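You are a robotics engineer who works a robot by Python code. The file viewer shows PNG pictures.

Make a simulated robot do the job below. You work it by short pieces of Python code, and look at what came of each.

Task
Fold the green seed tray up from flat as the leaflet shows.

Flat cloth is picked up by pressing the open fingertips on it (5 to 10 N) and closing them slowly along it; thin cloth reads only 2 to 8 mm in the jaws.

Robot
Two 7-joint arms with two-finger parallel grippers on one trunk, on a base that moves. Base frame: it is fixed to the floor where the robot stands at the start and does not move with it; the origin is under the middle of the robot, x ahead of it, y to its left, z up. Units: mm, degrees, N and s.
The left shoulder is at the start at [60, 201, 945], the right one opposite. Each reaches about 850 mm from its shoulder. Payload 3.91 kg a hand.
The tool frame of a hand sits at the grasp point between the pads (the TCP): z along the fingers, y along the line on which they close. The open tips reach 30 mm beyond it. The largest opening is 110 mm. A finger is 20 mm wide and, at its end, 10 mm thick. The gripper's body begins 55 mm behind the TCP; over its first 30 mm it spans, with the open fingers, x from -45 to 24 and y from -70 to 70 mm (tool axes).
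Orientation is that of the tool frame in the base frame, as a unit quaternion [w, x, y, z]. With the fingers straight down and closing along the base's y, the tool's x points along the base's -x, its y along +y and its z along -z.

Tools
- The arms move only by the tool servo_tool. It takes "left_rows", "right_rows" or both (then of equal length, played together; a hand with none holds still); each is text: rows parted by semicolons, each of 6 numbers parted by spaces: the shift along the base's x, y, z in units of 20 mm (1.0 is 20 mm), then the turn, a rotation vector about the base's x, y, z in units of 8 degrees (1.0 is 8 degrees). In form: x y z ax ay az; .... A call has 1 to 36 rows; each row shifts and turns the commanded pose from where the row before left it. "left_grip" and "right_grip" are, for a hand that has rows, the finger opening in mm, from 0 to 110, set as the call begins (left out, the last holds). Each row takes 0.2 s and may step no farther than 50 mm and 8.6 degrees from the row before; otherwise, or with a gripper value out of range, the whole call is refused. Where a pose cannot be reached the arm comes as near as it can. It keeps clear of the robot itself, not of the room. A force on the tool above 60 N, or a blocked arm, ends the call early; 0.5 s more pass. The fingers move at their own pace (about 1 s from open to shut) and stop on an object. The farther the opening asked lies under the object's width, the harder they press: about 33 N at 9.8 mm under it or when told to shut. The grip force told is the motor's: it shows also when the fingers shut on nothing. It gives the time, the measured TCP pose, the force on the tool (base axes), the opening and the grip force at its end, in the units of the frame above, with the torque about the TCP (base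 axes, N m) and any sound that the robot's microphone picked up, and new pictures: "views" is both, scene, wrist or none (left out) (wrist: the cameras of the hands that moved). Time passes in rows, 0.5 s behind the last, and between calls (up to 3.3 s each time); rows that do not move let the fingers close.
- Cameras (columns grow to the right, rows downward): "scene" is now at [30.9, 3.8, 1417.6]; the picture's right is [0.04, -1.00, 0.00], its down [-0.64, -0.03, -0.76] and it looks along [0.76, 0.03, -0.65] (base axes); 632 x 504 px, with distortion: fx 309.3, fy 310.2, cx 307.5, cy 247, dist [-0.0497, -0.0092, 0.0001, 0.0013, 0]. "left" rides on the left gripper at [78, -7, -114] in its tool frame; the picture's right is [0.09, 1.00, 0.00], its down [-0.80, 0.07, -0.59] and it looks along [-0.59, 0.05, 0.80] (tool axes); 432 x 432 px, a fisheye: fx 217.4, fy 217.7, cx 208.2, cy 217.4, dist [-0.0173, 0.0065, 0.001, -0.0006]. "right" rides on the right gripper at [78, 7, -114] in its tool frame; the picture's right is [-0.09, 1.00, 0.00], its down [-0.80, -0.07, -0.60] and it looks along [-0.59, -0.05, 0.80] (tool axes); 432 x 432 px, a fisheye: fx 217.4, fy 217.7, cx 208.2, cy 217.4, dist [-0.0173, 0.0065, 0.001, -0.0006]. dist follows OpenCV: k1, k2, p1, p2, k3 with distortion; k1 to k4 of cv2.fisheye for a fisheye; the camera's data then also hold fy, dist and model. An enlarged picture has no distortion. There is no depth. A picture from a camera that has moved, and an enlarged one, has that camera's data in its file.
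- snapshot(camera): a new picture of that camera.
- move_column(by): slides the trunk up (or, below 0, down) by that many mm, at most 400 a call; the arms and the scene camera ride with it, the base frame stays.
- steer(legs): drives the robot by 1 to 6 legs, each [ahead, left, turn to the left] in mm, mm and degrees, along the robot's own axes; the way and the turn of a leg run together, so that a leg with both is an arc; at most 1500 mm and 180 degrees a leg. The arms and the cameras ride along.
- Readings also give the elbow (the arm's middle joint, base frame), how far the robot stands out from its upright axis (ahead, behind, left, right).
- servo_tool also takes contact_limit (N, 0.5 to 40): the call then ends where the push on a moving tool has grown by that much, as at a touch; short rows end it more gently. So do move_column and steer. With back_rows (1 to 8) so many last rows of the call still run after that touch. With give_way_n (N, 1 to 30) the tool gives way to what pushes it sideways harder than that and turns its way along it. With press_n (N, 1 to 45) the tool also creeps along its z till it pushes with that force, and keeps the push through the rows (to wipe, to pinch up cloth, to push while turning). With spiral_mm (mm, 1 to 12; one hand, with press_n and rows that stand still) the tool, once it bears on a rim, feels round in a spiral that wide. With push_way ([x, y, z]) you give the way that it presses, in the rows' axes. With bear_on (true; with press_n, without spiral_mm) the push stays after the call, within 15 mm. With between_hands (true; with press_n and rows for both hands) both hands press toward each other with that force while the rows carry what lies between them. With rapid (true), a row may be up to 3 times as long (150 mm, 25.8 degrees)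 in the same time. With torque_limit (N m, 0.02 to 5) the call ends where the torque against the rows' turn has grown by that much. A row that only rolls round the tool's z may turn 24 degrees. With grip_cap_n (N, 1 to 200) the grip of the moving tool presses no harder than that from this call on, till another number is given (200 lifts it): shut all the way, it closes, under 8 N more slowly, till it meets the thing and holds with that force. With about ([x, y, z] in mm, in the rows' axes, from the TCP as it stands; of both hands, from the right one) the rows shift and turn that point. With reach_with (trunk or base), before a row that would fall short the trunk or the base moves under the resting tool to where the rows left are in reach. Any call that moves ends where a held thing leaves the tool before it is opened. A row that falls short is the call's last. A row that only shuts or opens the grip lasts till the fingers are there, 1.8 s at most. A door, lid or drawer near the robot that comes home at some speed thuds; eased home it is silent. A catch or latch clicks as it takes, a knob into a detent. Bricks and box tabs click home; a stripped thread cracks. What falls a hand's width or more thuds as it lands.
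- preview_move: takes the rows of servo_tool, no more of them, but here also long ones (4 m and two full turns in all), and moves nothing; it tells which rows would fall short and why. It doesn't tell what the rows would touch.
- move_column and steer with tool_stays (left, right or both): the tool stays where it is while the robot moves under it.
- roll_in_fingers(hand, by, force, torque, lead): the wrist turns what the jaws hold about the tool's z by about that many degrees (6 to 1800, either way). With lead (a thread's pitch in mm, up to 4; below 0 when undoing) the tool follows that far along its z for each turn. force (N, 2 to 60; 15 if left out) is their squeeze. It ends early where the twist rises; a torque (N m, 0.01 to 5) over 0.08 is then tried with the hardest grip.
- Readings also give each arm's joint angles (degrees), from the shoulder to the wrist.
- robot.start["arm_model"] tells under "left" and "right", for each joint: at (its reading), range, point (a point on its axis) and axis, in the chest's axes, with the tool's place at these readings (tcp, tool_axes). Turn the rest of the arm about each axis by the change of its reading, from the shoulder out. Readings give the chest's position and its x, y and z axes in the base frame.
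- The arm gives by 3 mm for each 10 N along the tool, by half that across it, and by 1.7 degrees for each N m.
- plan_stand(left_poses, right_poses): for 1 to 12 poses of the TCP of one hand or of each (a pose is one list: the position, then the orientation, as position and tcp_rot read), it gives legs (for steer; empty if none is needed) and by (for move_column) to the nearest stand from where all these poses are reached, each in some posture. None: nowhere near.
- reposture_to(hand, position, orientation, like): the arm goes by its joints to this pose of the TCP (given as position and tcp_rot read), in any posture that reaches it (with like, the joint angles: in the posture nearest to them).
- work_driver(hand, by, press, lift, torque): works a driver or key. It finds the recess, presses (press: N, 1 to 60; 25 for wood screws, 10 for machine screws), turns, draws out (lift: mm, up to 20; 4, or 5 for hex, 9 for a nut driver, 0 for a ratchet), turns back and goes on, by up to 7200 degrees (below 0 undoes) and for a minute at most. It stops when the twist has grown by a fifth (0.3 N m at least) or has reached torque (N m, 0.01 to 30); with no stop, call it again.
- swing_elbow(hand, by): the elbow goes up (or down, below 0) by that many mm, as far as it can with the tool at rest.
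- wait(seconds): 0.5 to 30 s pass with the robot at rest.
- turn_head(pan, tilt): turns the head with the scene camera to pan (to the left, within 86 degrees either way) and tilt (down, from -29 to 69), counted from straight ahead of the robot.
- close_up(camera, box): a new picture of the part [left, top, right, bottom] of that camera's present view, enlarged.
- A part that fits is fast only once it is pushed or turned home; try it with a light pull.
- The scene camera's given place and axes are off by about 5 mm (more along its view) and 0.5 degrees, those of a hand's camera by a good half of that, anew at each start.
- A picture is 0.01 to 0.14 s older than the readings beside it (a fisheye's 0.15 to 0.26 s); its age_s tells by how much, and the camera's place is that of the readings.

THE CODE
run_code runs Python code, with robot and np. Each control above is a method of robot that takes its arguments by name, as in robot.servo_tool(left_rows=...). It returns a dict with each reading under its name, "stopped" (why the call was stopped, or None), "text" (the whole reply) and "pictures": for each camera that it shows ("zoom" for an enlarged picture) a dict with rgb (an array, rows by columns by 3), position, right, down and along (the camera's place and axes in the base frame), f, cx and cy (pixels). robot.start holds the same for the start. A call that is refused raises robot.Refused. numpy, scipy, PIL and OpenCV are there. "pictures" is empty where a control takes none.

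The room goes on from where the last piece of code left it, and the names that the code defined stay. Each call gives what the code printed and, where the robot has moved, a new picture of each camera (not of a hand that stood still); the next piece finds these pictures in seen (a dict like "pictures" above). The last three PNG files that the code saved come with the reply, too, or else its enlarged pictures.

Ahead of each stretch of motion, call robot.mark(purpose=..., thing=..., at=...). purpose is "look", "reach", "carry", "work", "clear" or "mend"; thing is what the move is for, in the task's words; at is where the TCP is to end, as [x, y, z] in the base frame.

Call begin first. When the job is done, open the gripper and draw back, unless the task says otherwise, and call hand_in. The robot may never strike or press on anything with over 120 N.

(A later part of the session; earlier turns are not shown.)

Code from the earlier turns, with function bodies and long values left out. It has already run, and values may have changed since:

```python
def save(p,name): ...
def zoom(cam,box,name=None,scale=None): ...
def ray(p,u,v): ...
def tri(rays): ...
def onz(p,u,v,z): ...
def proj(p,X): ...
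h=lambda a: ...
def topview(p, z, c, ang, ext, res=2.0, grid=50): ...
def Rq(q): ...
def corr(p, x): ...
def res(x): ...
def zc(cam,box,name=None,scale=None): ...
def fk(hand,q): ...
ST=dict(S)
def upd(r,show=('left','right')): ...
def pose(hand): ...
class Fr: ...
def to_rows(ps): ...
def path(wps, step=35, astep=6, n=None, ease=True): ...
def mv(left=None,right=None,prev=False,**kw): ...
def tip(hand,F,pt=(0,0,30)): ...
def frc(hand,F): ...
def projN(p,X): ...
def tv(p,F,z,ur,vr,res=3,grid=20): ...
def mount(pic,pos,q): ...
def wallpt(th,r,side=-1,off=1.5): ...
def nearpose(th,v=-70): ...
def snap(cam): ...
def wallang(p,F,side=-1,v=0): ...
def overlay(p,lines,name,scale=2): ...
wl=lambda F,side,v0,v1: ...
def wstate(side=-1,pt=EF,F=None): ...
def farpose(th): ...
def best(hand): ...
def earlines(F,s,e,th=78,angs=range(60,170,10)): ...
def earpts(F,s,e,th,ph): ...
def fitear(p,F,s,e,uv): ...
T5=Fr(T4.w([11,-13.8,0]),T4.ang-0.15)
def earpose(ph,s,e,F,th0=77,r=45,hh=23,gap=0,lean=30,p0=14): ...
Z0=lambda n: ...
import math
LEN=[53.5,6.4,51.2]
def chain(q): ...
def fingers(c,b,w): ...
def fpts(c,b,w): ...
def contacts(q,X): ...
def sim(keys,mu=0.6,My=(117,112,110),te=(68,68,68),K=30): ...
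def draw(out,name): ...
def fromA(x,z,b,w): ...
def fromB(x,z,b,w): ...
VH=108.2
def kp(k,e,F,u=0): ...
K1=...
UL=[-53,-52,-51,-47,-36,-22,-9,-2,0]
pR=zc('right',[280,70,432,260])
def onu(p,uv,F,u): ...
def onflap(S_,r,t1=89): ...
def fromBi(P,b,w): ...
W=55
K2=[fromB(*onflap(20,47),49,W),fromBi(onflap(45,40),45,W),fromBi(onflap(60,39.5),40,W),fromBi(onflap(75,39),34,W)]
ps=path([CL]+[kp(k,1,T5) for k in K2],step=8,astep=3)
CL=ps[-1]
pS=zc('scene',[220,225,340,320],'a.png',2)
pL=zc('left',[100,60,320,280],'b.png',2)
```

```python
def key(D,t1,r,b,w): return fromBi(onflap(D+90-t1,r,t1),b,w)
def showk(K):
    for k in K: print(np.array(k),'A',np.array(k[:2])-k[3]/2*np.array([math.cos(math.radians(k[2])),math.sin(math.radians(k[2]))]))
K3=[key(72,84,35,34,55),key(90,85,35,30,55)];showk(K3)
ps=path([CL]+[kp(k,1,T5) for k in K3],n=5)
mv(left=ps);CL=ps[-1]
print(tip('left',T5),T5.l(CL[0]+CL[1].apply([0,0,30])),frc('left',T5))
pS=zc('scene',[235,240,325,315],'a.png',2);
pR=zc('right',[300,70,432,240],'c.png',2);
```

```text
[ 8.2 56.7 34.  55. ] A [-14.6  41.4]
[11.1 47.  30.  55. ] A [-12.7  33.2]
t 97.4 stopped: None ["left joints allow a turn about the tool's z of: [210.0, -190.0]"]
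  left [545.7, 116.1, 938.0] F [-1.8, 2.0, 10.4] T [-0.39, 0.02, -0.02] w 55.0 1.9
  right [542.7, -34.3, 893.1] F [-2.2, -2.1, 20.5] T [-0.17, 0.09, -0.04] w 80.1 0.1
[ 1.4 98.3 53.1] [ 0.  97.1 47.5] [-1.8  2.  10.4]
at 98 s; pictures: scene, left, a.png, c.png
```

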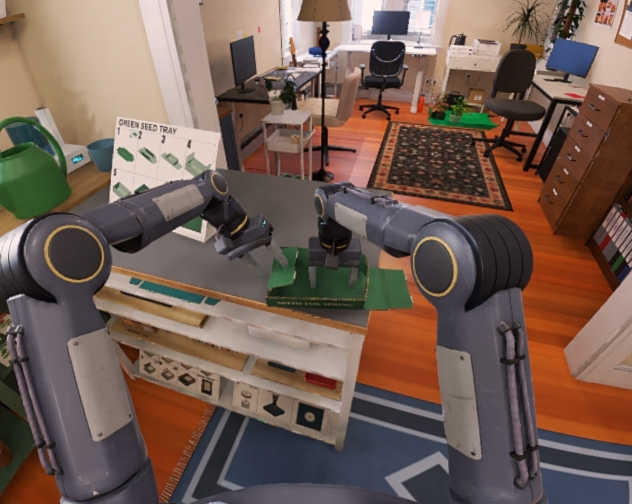

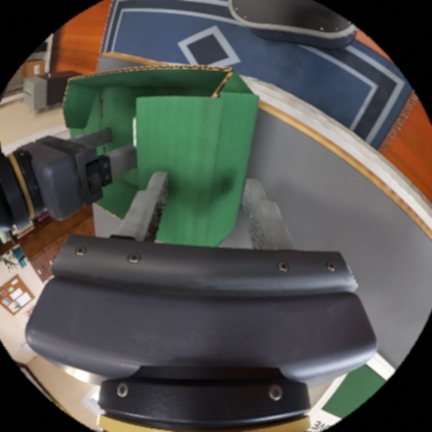

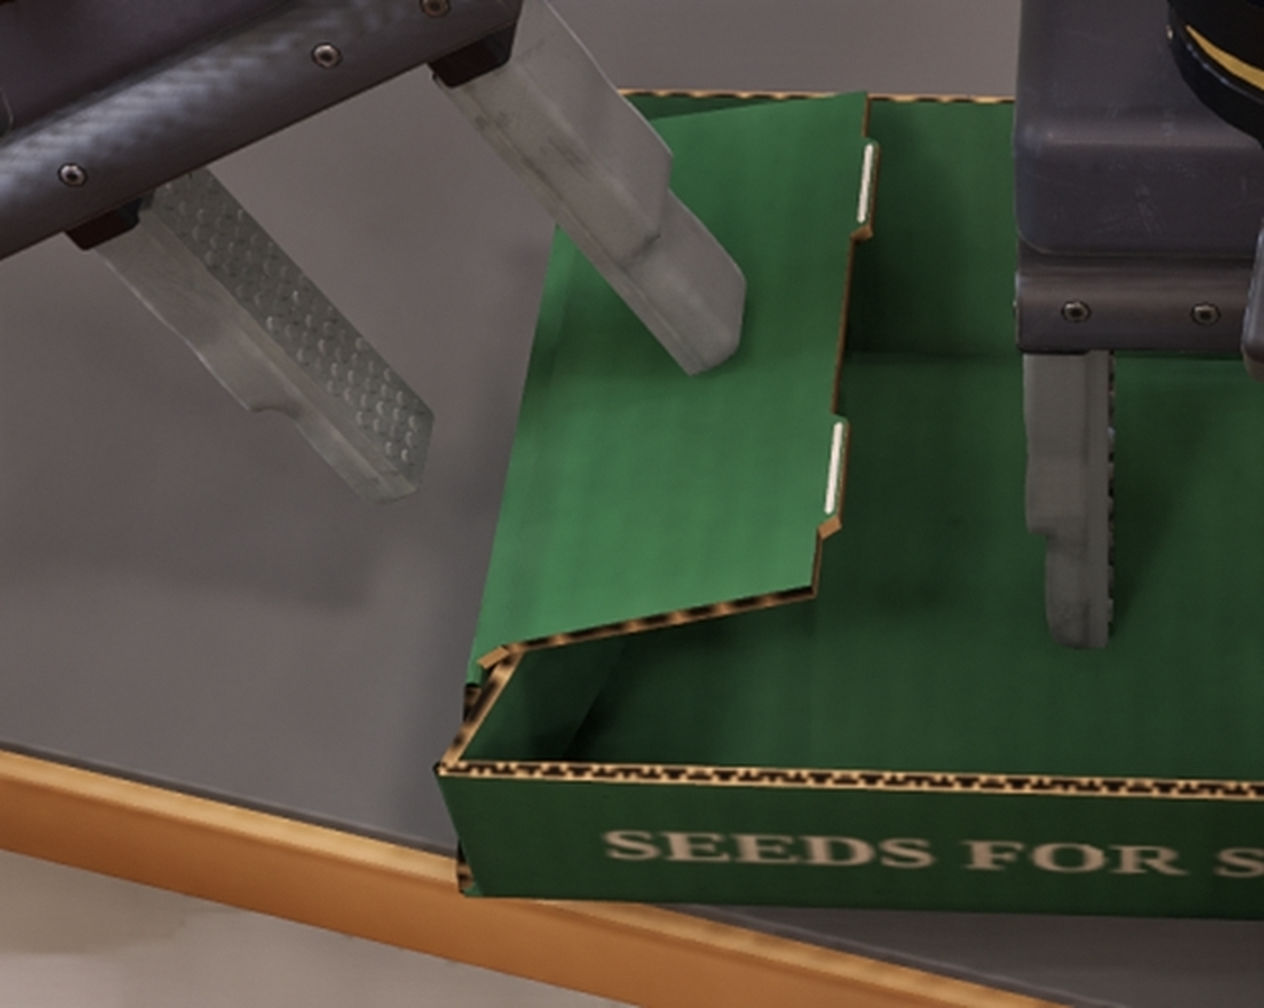

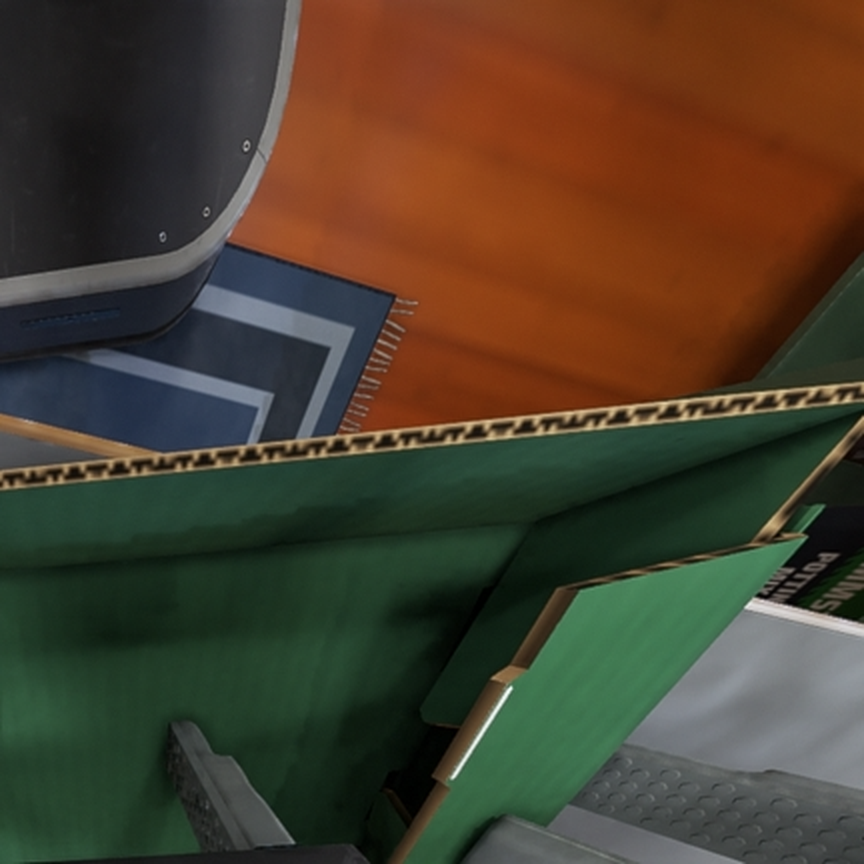

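```python
for nm,uv,u in [('knee',(472,684),-68.5),('h3',(505,655),-64),('tipN',(815,591),-61),('tipF',(867,96),61),('Bedge',(692,375),-9)]: print(nm,onu(pS,uv,T5,u))
print(fitear(pS,T5,-1,1,[(439,768),None,None]))
```

```text
knee [-68.5 102.9  54.5]
h3 [-64.   98.   56.6]
tipN [-61.   47.9  70.3]
tipF [61.  48.5 70.3]
Bedge [-9.  73.1 66.8]
(array([70.9, 70. ]), array([-0.1, -0. ]))
at 98 s; pictures: none, as the robot has not moved
```

```python
pS=zc('scene',[325,245,405,315]);overlay(pS,earlines(T5,-1,-1,71,(80,))+earlines(T5,1,-1,71,(76,)),'a.png')
pR=zc('right',[20,80,170,260]);overlay(pR,earlines(T5,-1,-1,71,(80,))+earlines(T5,1,-1,71,(76,)),'b.png')
```

```text
at 98 s; pictures: a.png, b.png
```

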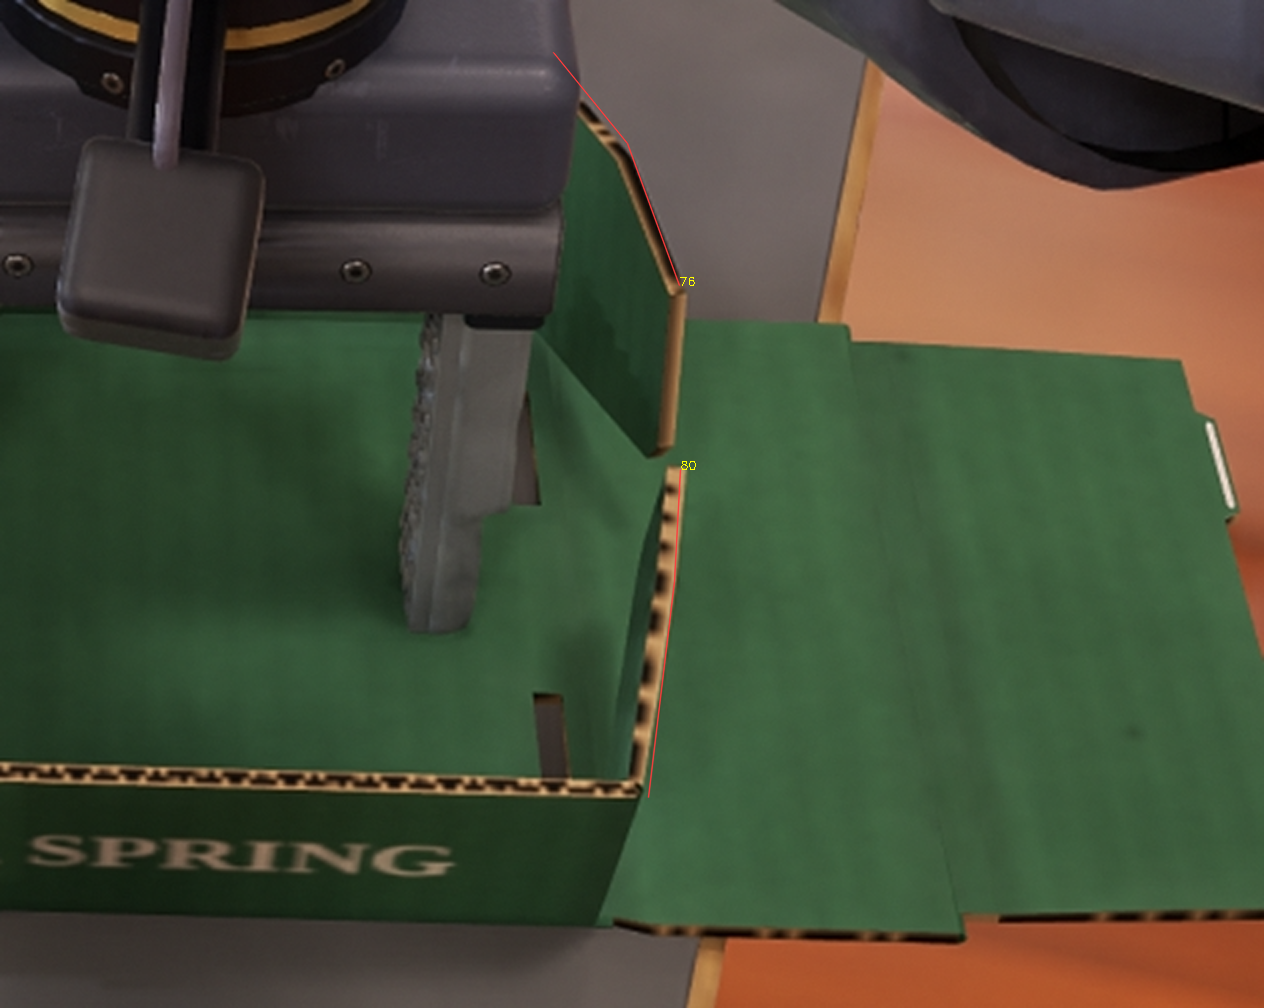

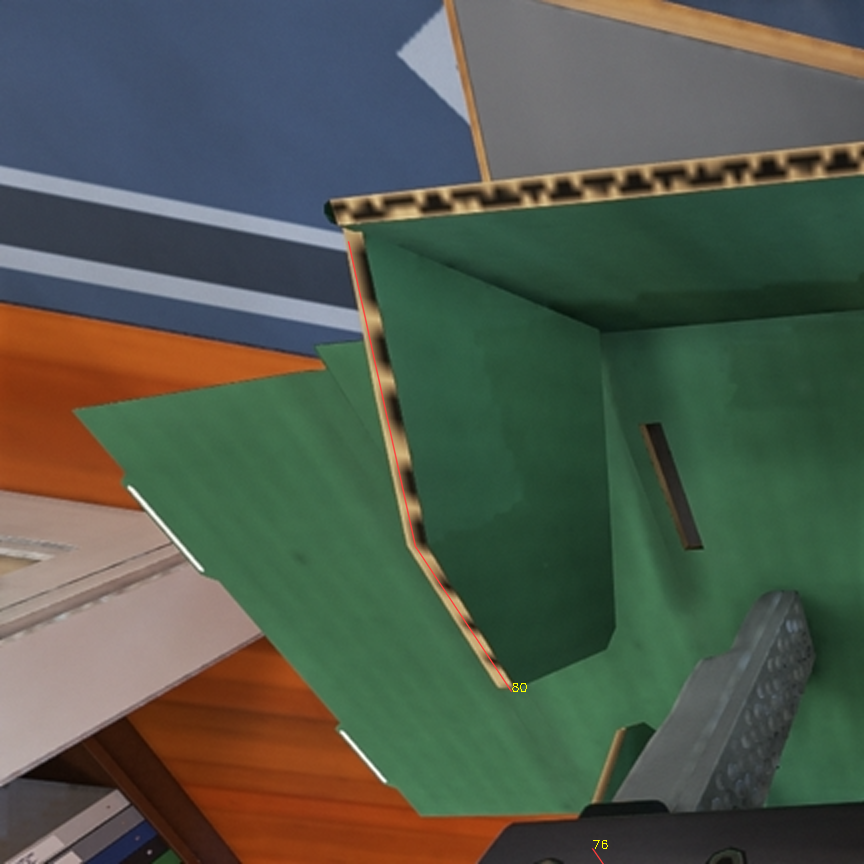

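```python
CR=best('right');CR=(CR[0]+[0,0,-4],CR[1])
g=T5.pose((0,-113,66),0,0,90)
robot.mark(purpose='reach',thing='right ears of the tray, to hold the long walls upright',at=list(g[0]))
ps=path([CR,T5.pose((0,-40,35),0,0,12),T5.pose((0,-48,68),0,0,40),T5.pose((0,-95,76),0,0,76),g],step=20,astep=7)
mv(right=ps,prev=True)
mv(right=ps,right_grip=90);CR=(best('right')[0],g[1])
print(tip('right',T5),tip('left',T5))
pS=zc('scene',[235,215,415,335]);overlay(pS,earlines(T5,-1,-1,71,(80,))+earlines(T5,1,-1,71,(76,)),'a.png')
pR=zc('right',[90,70,330,310]);overlay(pR,earlines(T5,-1,-1,71,(80,))+earlines(T5,1,-1,71,(76,)),'b.png')
```

```text
every row is in reach
t 101.2 stopped: None ["right joints allow a turn about the tool's z of: [280.0, -120.0]"]
  left [545.2, 115.7, 934.8] F [-0.5, 1.2, 7.6] T [-0.29, -0.02, -0.11] w 54.9 1.3
  right [542.3, -110.8, 948.5] F [0.3, 0.1, -0.6] T [-0.01, 0.03, 0.02] w 90.1 0.0
[   1.  -113.8   59.5] [ 0.9 98.  49.8]
at 101 s; pictures: scene, right, a.png, b.png
```

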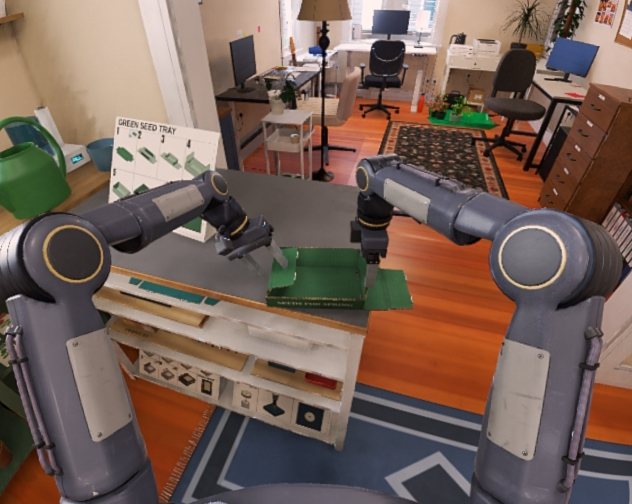

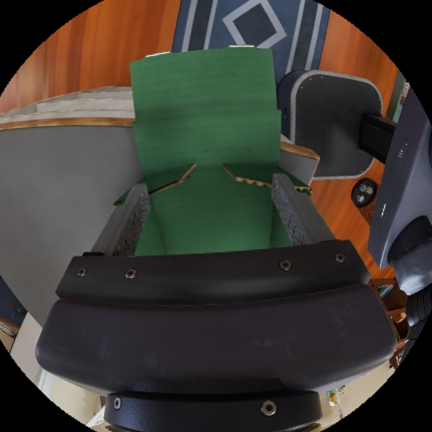

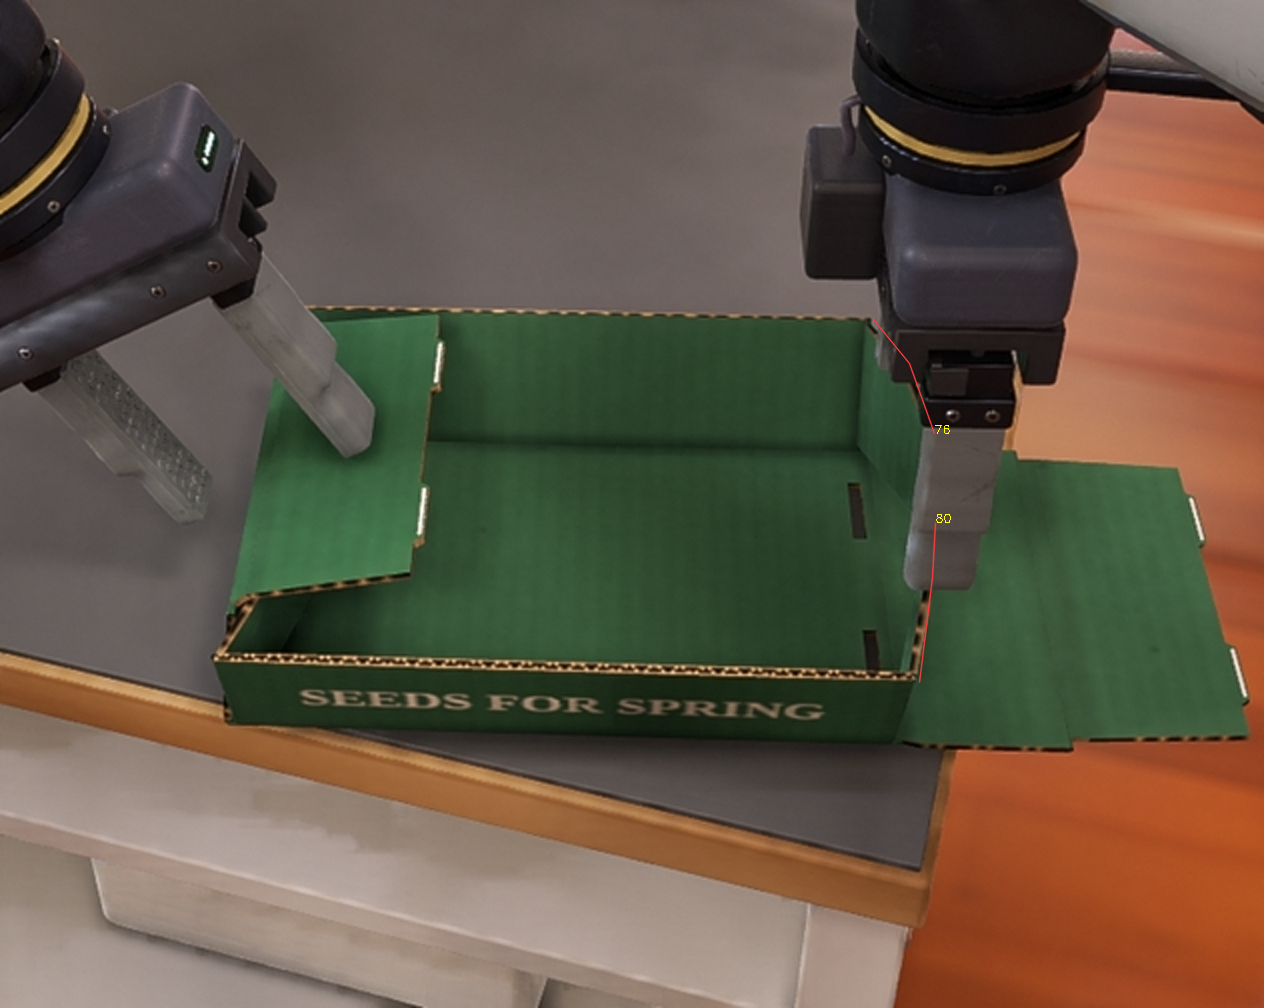

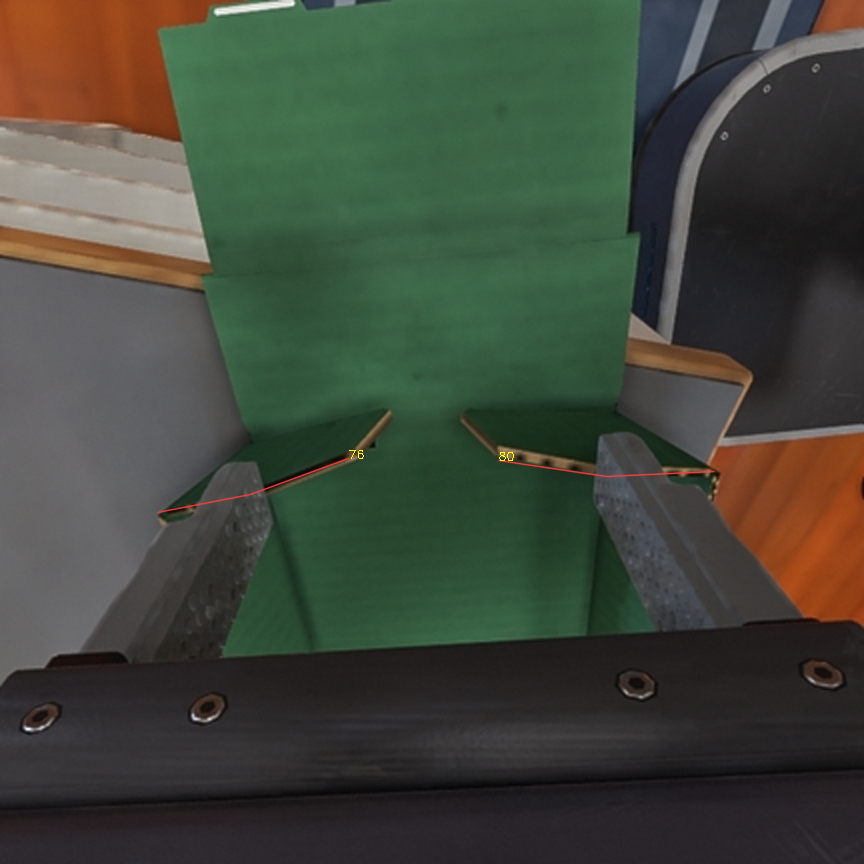

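```python
robot.mark(purpose='work',thing='long walls of the tray, drawn upright by their ears',at=list(T5.pose((0,-113,52),0,0,90)[0]))
upd(robot.servo_tool(right_rows=Z0(3),press_n=12,push_way=[0,0,-1],bear_on=True))
print(tip('right',T5),tip('left',T5))
def look(th=71):
    global pS,pR
    pS=zc('scene',[235,215,415,335]);overlay(pS,earlines(T5,-1,-1,th,(80,))+earlines(T5,1,-1,th,(76,))+[(t,[T5.w(wallpt(t,53.5,-1,0)+[0,v,0]) for v in (10,0)]) for t in (70,80,90)],'a.png')
    pR=zc('right',[100,80,320,300]);overlay(pR,earlines(T5,-1,-1,th,(80,))+earlines(T5,1,-1,th,(76,)),'b.png')
look(74)
```

```text
t 101.9 stopped: None ["right joints allow a turn about the tool's z of: [280.0, -120.0]"]
  left [545.2, 115.7, 934.6] F [-1.3, 0.9, 7.4] T [-0.26, -0.02, -0.05] w 54.9 0.9
  right [542.6, -111.9, 949.3] F [1.3, -0.8, 11.5] T [-0.01, 0.17, 0.02] w 90.2 0.0
[   1.4 -114.9   60.3] [ 0.9 98.  49.6]
at 102 s; pictures: scene, a.png, b.png
```

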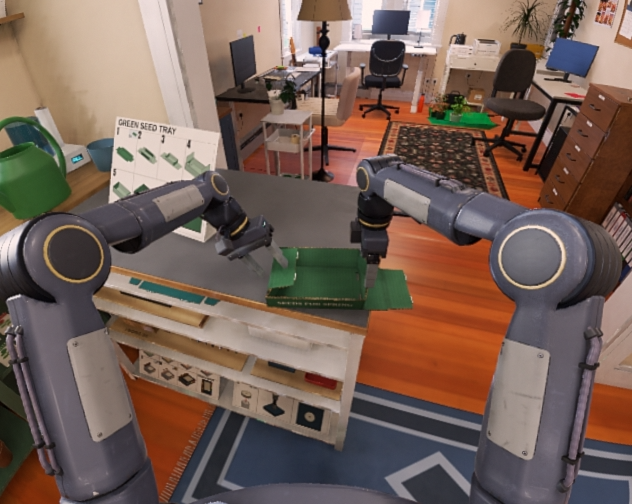

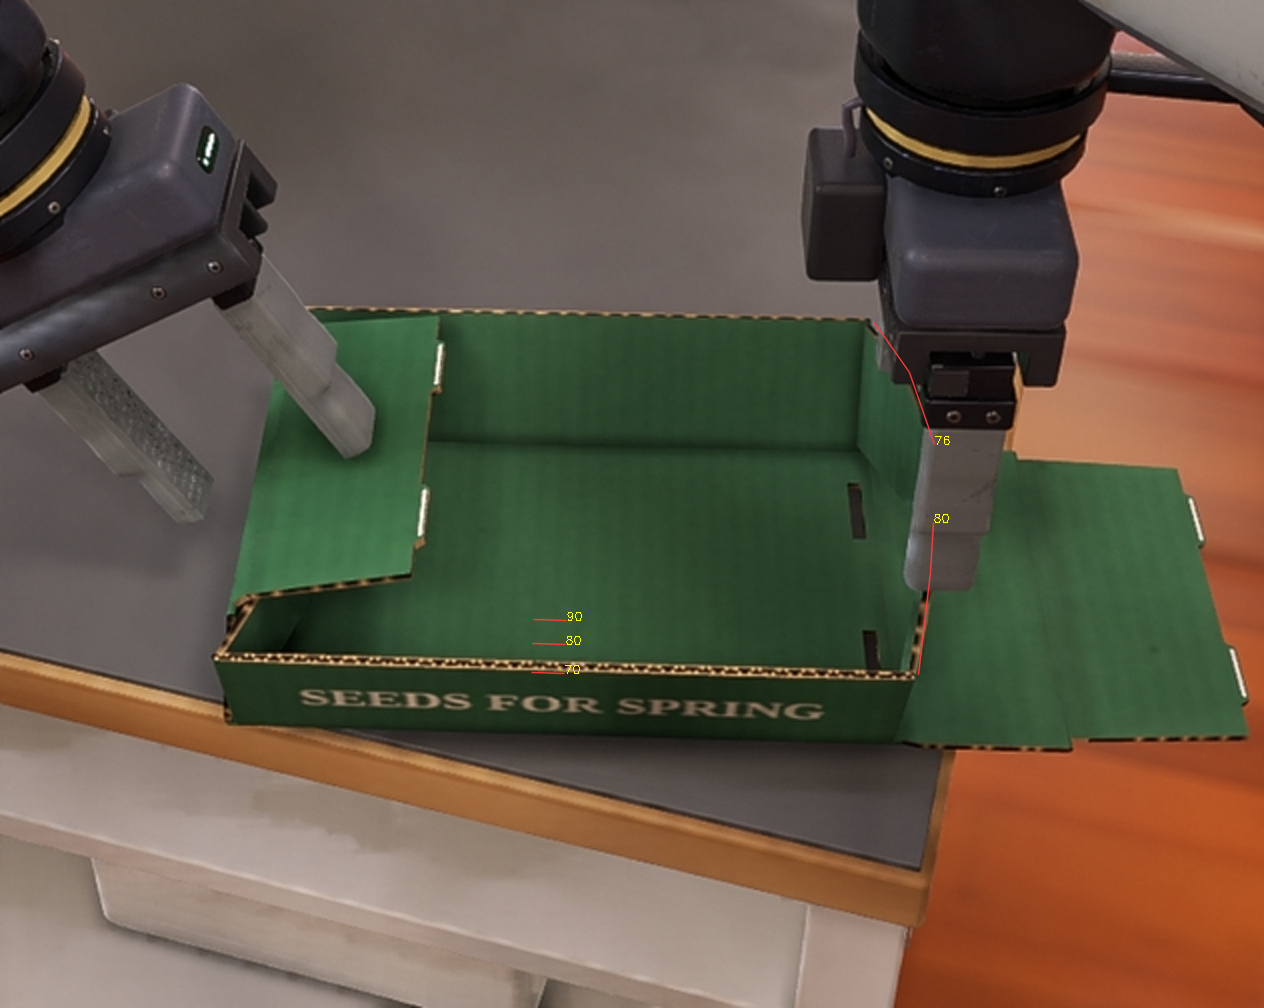

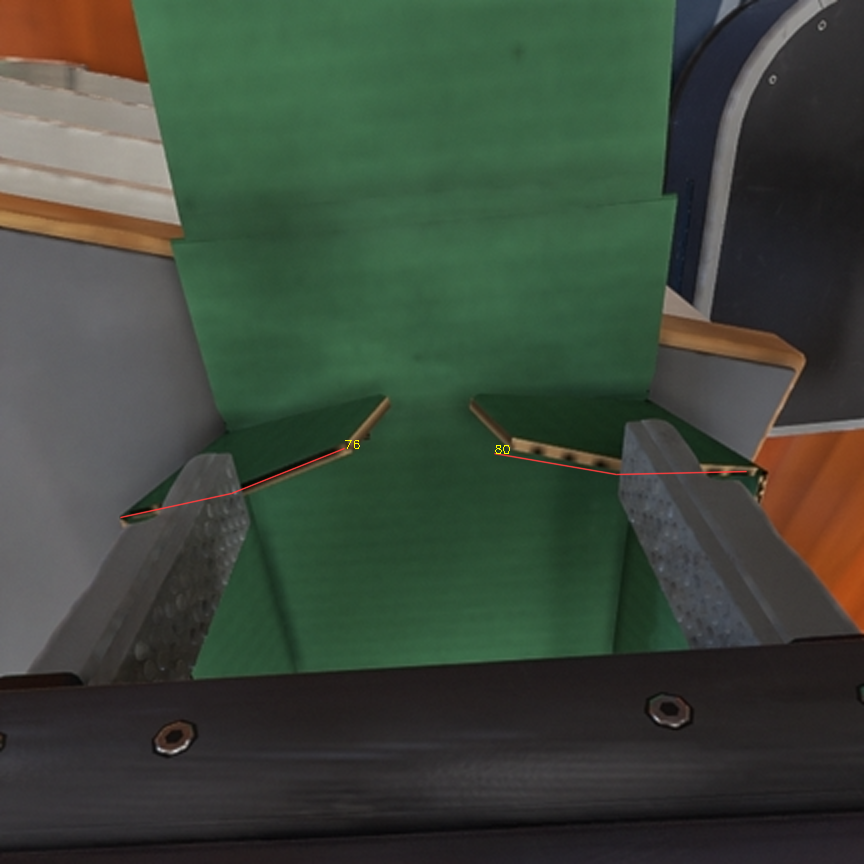

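```python
k=fromBi((25,80),38,55);showk([k])
robot.mark(purpose='mend',thing='left inner wall of the tray',at=list(kp(k,1,T5)[0]))
ps=path([CL,kp(fromBi((32,71),34,55),1,T5),kp(k,1,T5)],n=4)
mv(left=ps);CL=ps[-1]
print(tip('left',T5),T5.l(CL[0]+CL[1].apply([0,0,30])),frc('left',T5))
def flaplines(F,e,t1,D,u=-64):
    S_=D+90-t1;P=chain(np.radians([t1,S_*.54,S_*.46]));return [('',[F.w([uu,e*(VH-p[0]),p[1]+.5]) for p,uu in zip(P,(-68,-68,-64,-61))])]
pS=zc('scene',[235,240,325,315]);overlay(pS,flaplines(T5,1,90,55),'a.png')
```

```text
[ 3.3 63.1 38.  55. ] A [-18.3  46.1]
t 103.0 stopped: None ["left joints allow a turn about the tool's z of: [210.0, -190.0]"]
  left [545.5, 125.1, 946.8] F [0.0, 1.1, -0.2] T [0.01, -0.01, 0.03] w 54.5 0.1
  right [542.8, -111.6, 949.3] F [1.5, -1.8, 12.3] T [-0.06, 0.16, 0.01] w 89.5 0.0
[  1.  104.1  64. ] [ -0.  104.9  63.6] [-0.   1.1 -0.2]
at 103 s; pictures: scene, left, a.png
```

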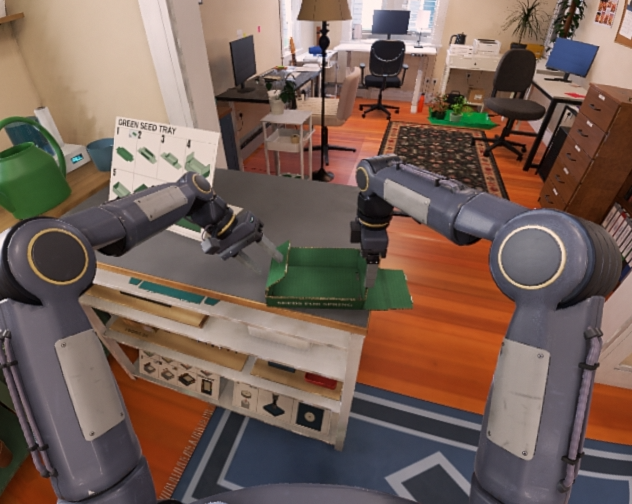

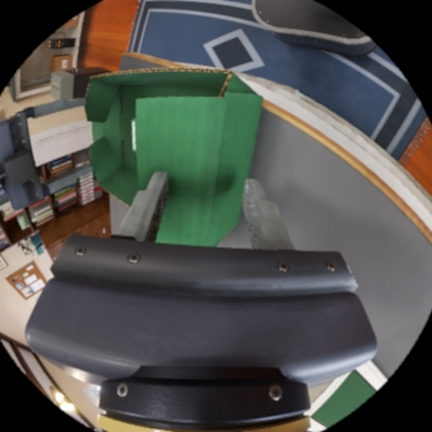

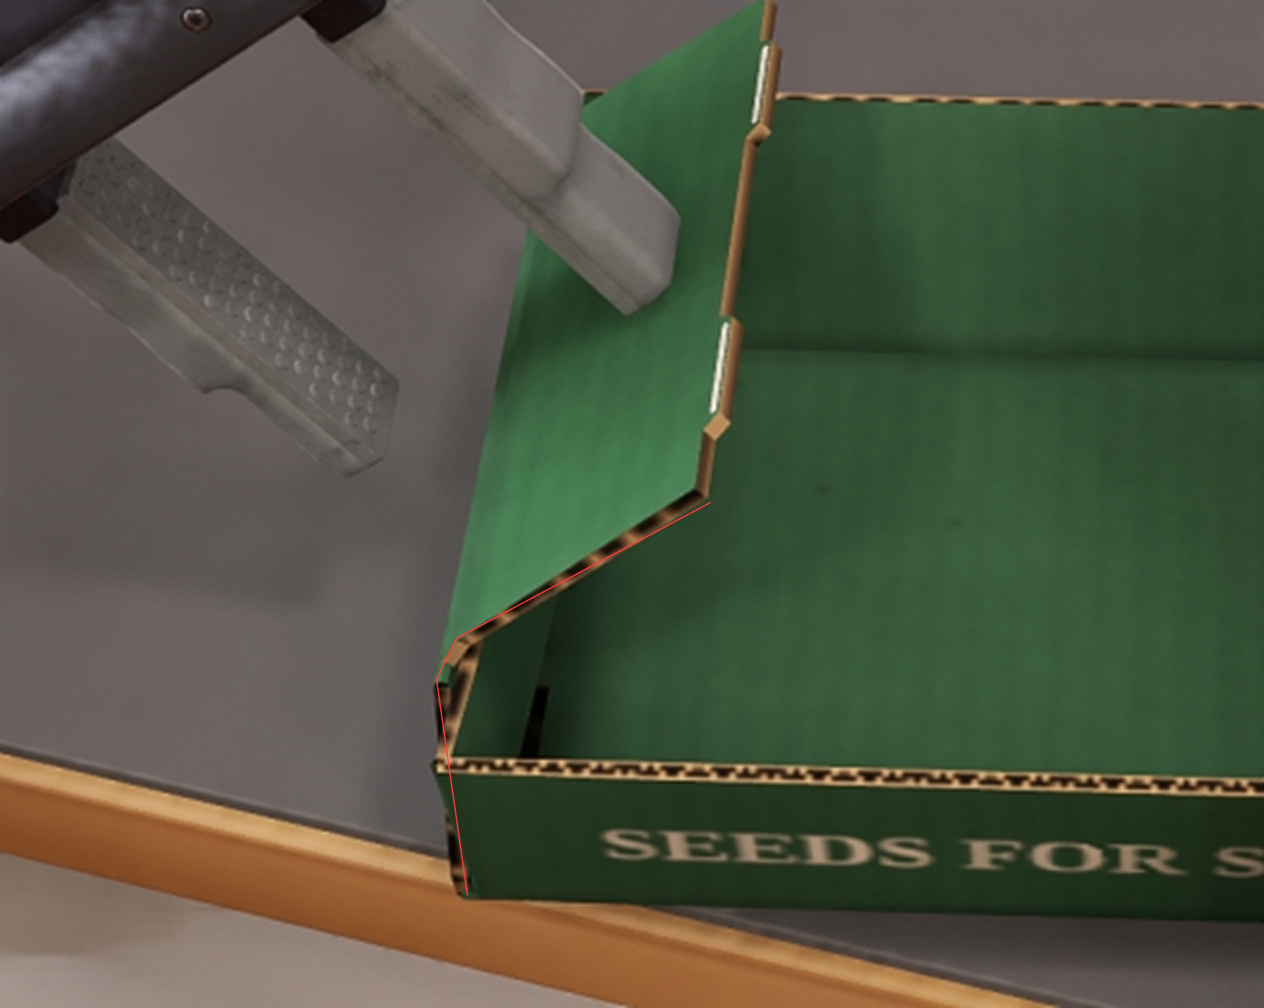

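```python
T5=Fr(T5.w([0,1.0,0]),T5.ang)
k=fromBi((20,80),38,55)
robot.mark(purpose='work',thing='long walls of the tray, drawn upright by their ears',at=list(T5.pose((0,-113,52),0,0,90)[0]))
pl_=path([CL,kp(k,1,T5)],n=1);pl_+= [pl_[-1]]*2
CR=pose('right');pr_=path([CR,(CR[0]+[0,0,-3.5],CR[1])],n=2);pr_+=[pr_[-1]]
mv(left=pl_,right=pr_,right_grip=74);CL=pl_[-1]
print(tip('right',T5),tip('left',T5))
look(80)
```

```text
t 104.1 stopped: None ["left joints allow a turn about the tool's z of: [210.0, -190.0]", "right joints allow a turn about the tool's z of: [280.0, -120.0]"]
  left [544.8, 130.9, 947.5] F [-0.6, 0.4, 0.9] T [-0.1, 0.01, -0.08] w 55.1 0.1
  right [542.3, -111.1, 945.1] F [0.1, -1.8, 11.5] T [-0.05, 0.03, -0.02] w 72.9 0.0
[   0.9 -115.1   56.1] [  0.2 108.9  64.7]
at 104 s; pictures: scene, right, left, a.png, b.png
```

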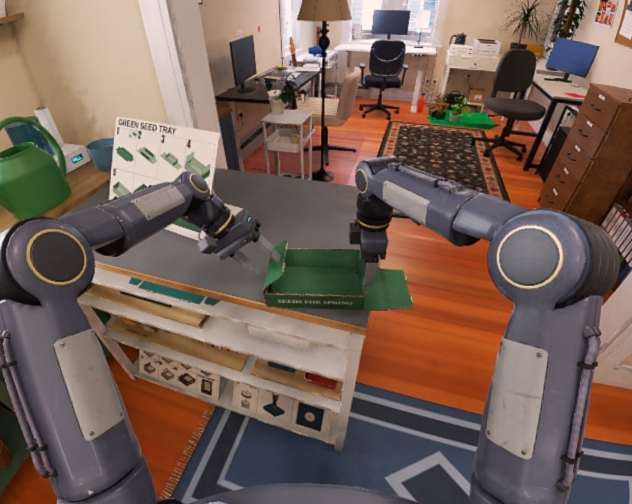

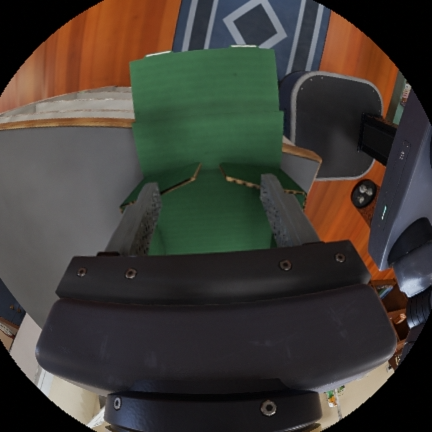

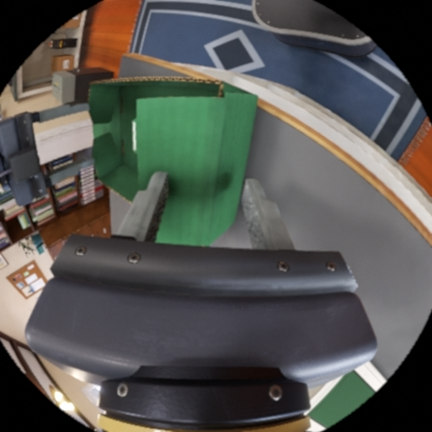

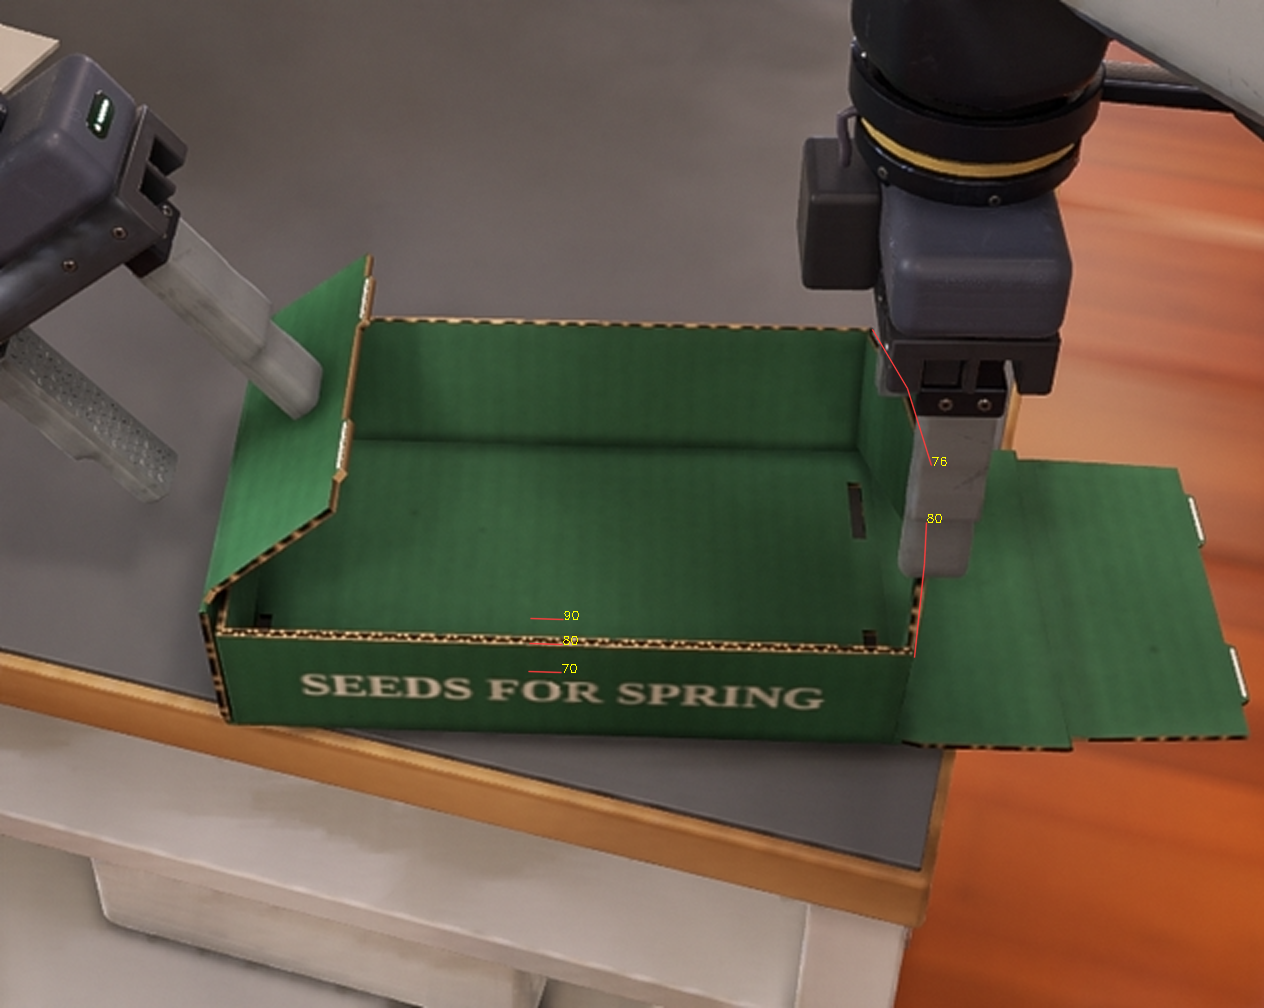

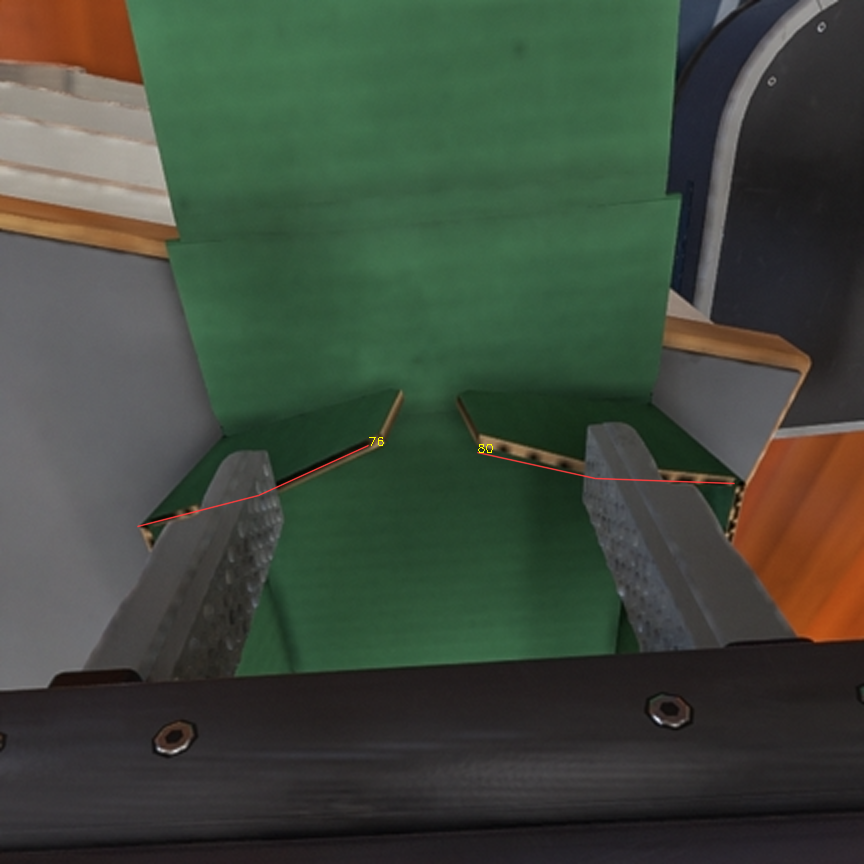

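```python
CR=pose('right');pr_=path([CR,(CR[0]+[0,0,-5.2],CR[1])],n=2);pr_+=[pr_[-1]]
mv(right=pr_,right_grip=58)
print(tip('right',T5),tip('left',T5))
look(89)
```

```text
t 104.8 stopped: None ["right joints allow a turn about the tool's z of: [280.0, -120.0]"]
  left [545.1, 131.8, 947.6] F [0.2, 0.3, 1.1] T [-0.09, 0.02, -0.02] w 54.7 0.4
  right [540.9, -109.4, 939.8] F [-1.8, -1.5, 11.9] T [-0.03, 0.01, 0.02] w 56.9 0.1
[  -0.3 -113.4   50.8] [  0.5 109.8  64.8]
at 105 s; pictures: scene, right, a.png, b.png
```

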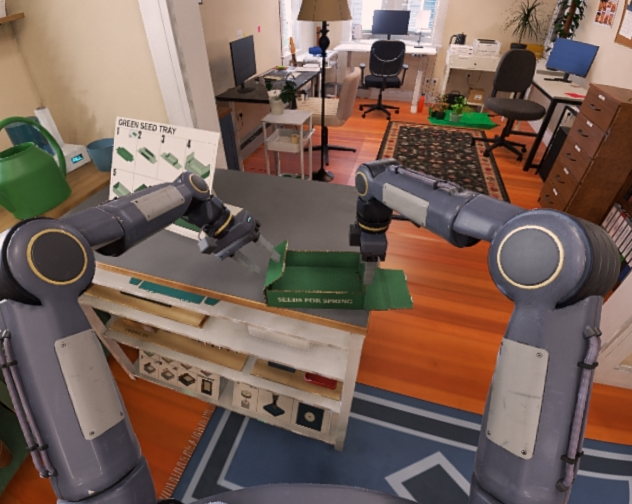

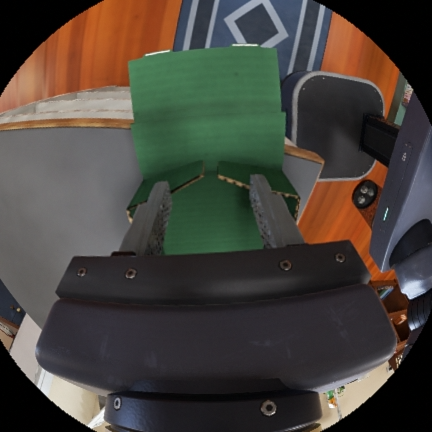

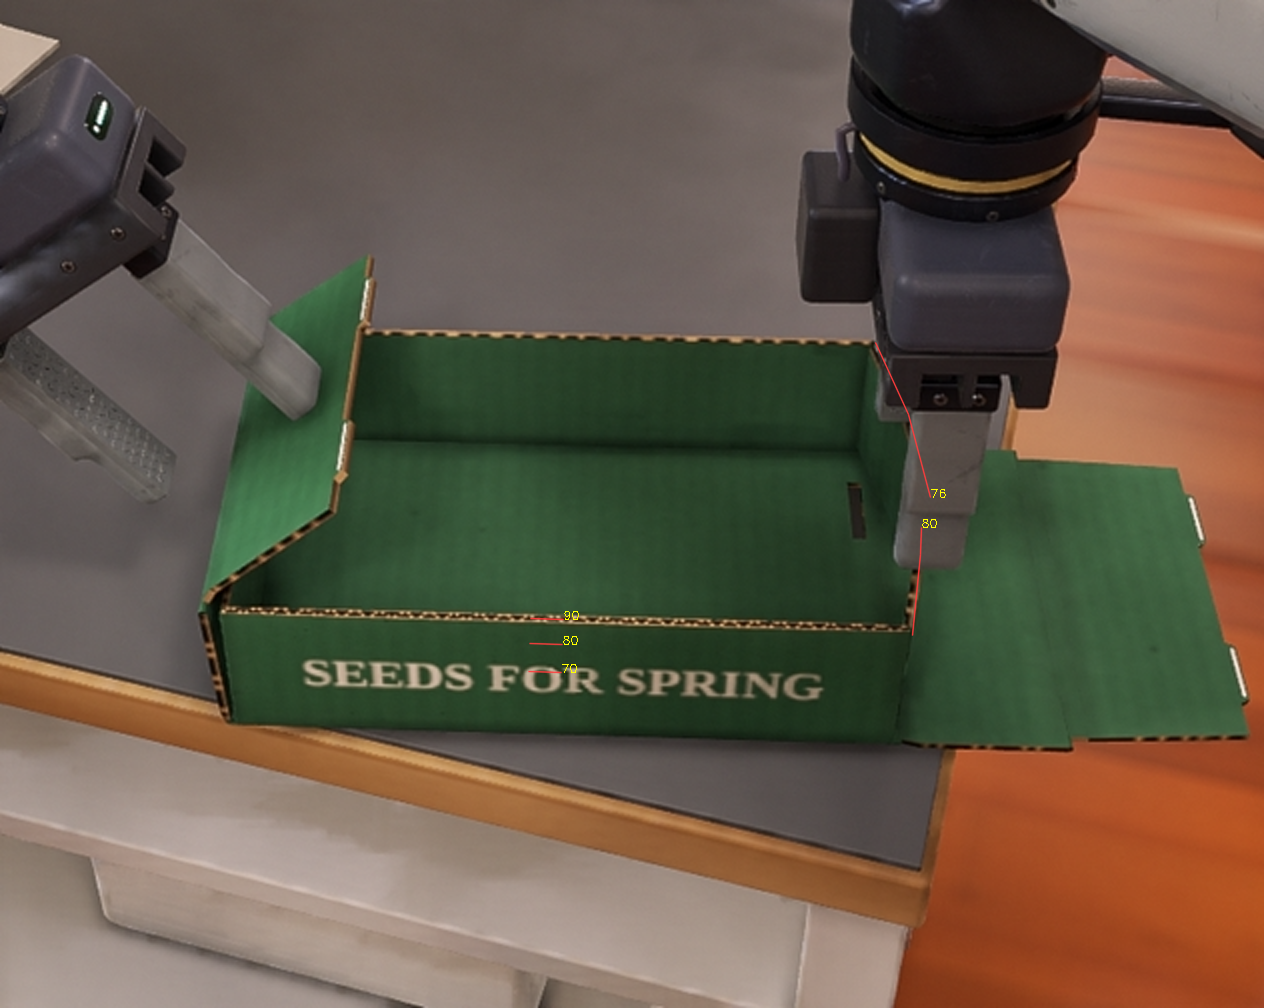

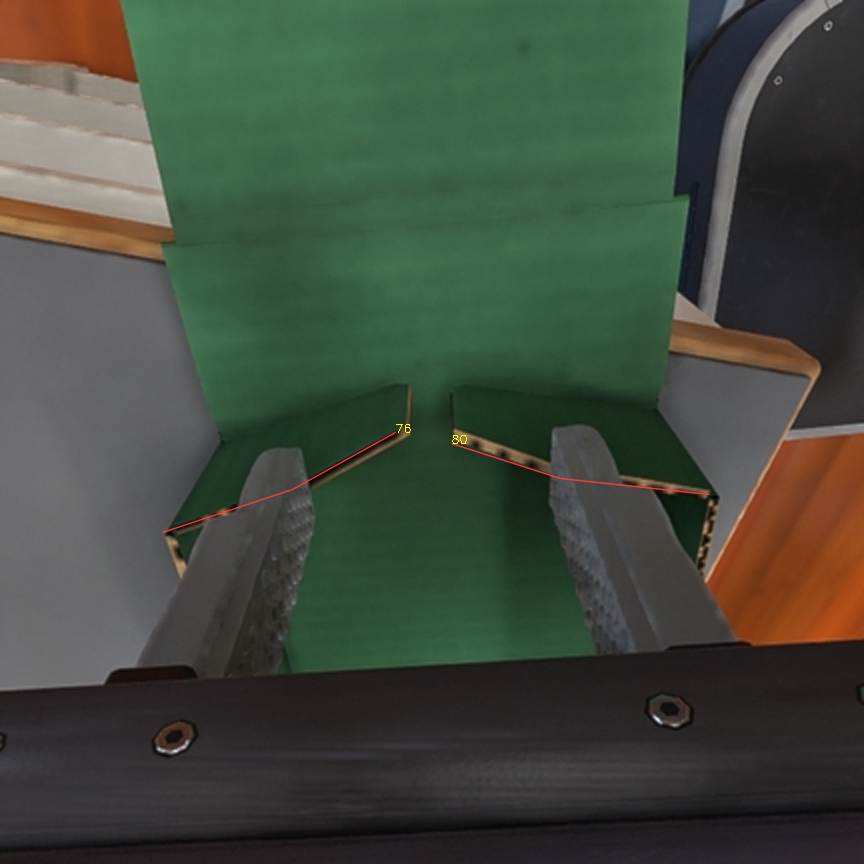

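```python
upd(robot.servo_tool(right_rows=Z0(1),press_n=13,push_way=[0,0,-1],bear_on=True))
robot.mark(purpose='work',thing='left inner wall of the tray',at=list(kp((3.2,17,0,0),1,T5)[0]))
K3=[key(60,90,34,36,55),key(78,90,35,31,55),key(95,90,35,26,55)];showk(K3)
ps=path([CL]+[kp(k,1,T5) for k in K3],n=6)
mv(left=ps);CL=ps[-1]
print(tip('left',T5),T5.l(CL[0]+CL[1].apply([0,0,30])),frc('left',T5))
pS=zc('scene',[235,240,325,315]);overlay(pS,flaplines(T5,1,90,95),'a.png')
if np.linalg.norm(ST['left_ft_force'])<8:
    K4=[key(108,90,35,20,40),key(122,90,36,15,40),key(134,90,37,10,40)];showk(K4)
    ps=path([CL]+[kp(k,1,T5) for k in K4],n=6)
    mv(left=ps,left_grip=40);CL=ps[-1]
    print(tip('left',T5),T5.l(CL[0]+CL[1].apply([0,0,30])),frc('left',T5))
    pS=zc('scene',[235,240,325,315]);overlay(pS,flaplines(T5,1,90,134),'b.png')
    pL=zc('left',[100,40,320,260],'c.png',2)
```

```text
t 105.3 stopped: None ["right joints allow a turn about the tool's z of: [280.0, -120.0]"]
  left [545.1, 131.7, 947.5] F [-0.6, -0.4, 3.0] T [-0.05, 0.01, -0.03] w 54.9 0.1
  right [540.9, -109.4, 939.8] F [-1.8, -0.8, 11.5] T [0.02, -0.04, 0.01] w 57.2 0.1
[ 9.9 62.5 36.  55. ] A [-12.4  46.4]
[14.6 54.3 31.  55. ] A [-8.9 40.2]
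[15.3 45.4 26.  55. ] A [-9.4 33.3]
t 106.9 stopped: None ["left joints allow a turn about the tool's z of: [210.0, -190.0]"]
  left [545.8, 109.0, 932.5] F [-1.7, -0.3, 2.8] T [-0.11, 0.01, -0.01] w 55.2 0.7
  right [541.0, -109.4, 939.8] F [-2.0, -0.5, 11.5] T [-0.01, -0.05, -0.02] w 56.9 0.0
[ 1.5 92.2 46.5] [ 0.  92.9 45.9] [-1.7 -0.3  2.8]
[20.4 42.1 20.  40. ] A [ 1.6 35.3]
[17.8 34.6 15.  40. ] A [-1.5 29.5]
[14.1 28.8 10.  40. ] A [-5.6 25.4]
t 108.4 stopped: None ["left joints allow a turn about the tool's z of: [210.0, -190.0]"]
  left [546.2, 102.2, 919.0] F [-0.3, -0.7, 2.8] T [-0.08, -0.02, -0.01] w 40.3 0.6
  right [541.0, -109.5, 939.8] F [-1.9, -0.9, 12.9] T [0.03, -0.03, 0.01] w 56.9 0.1
[ 1.9 93.4 30.4] [ 0.  94.1 29.3] [-0.3 -0.7  2.8]
at 108 s; pictures: scene, left, a.png, b.png, c.png
```

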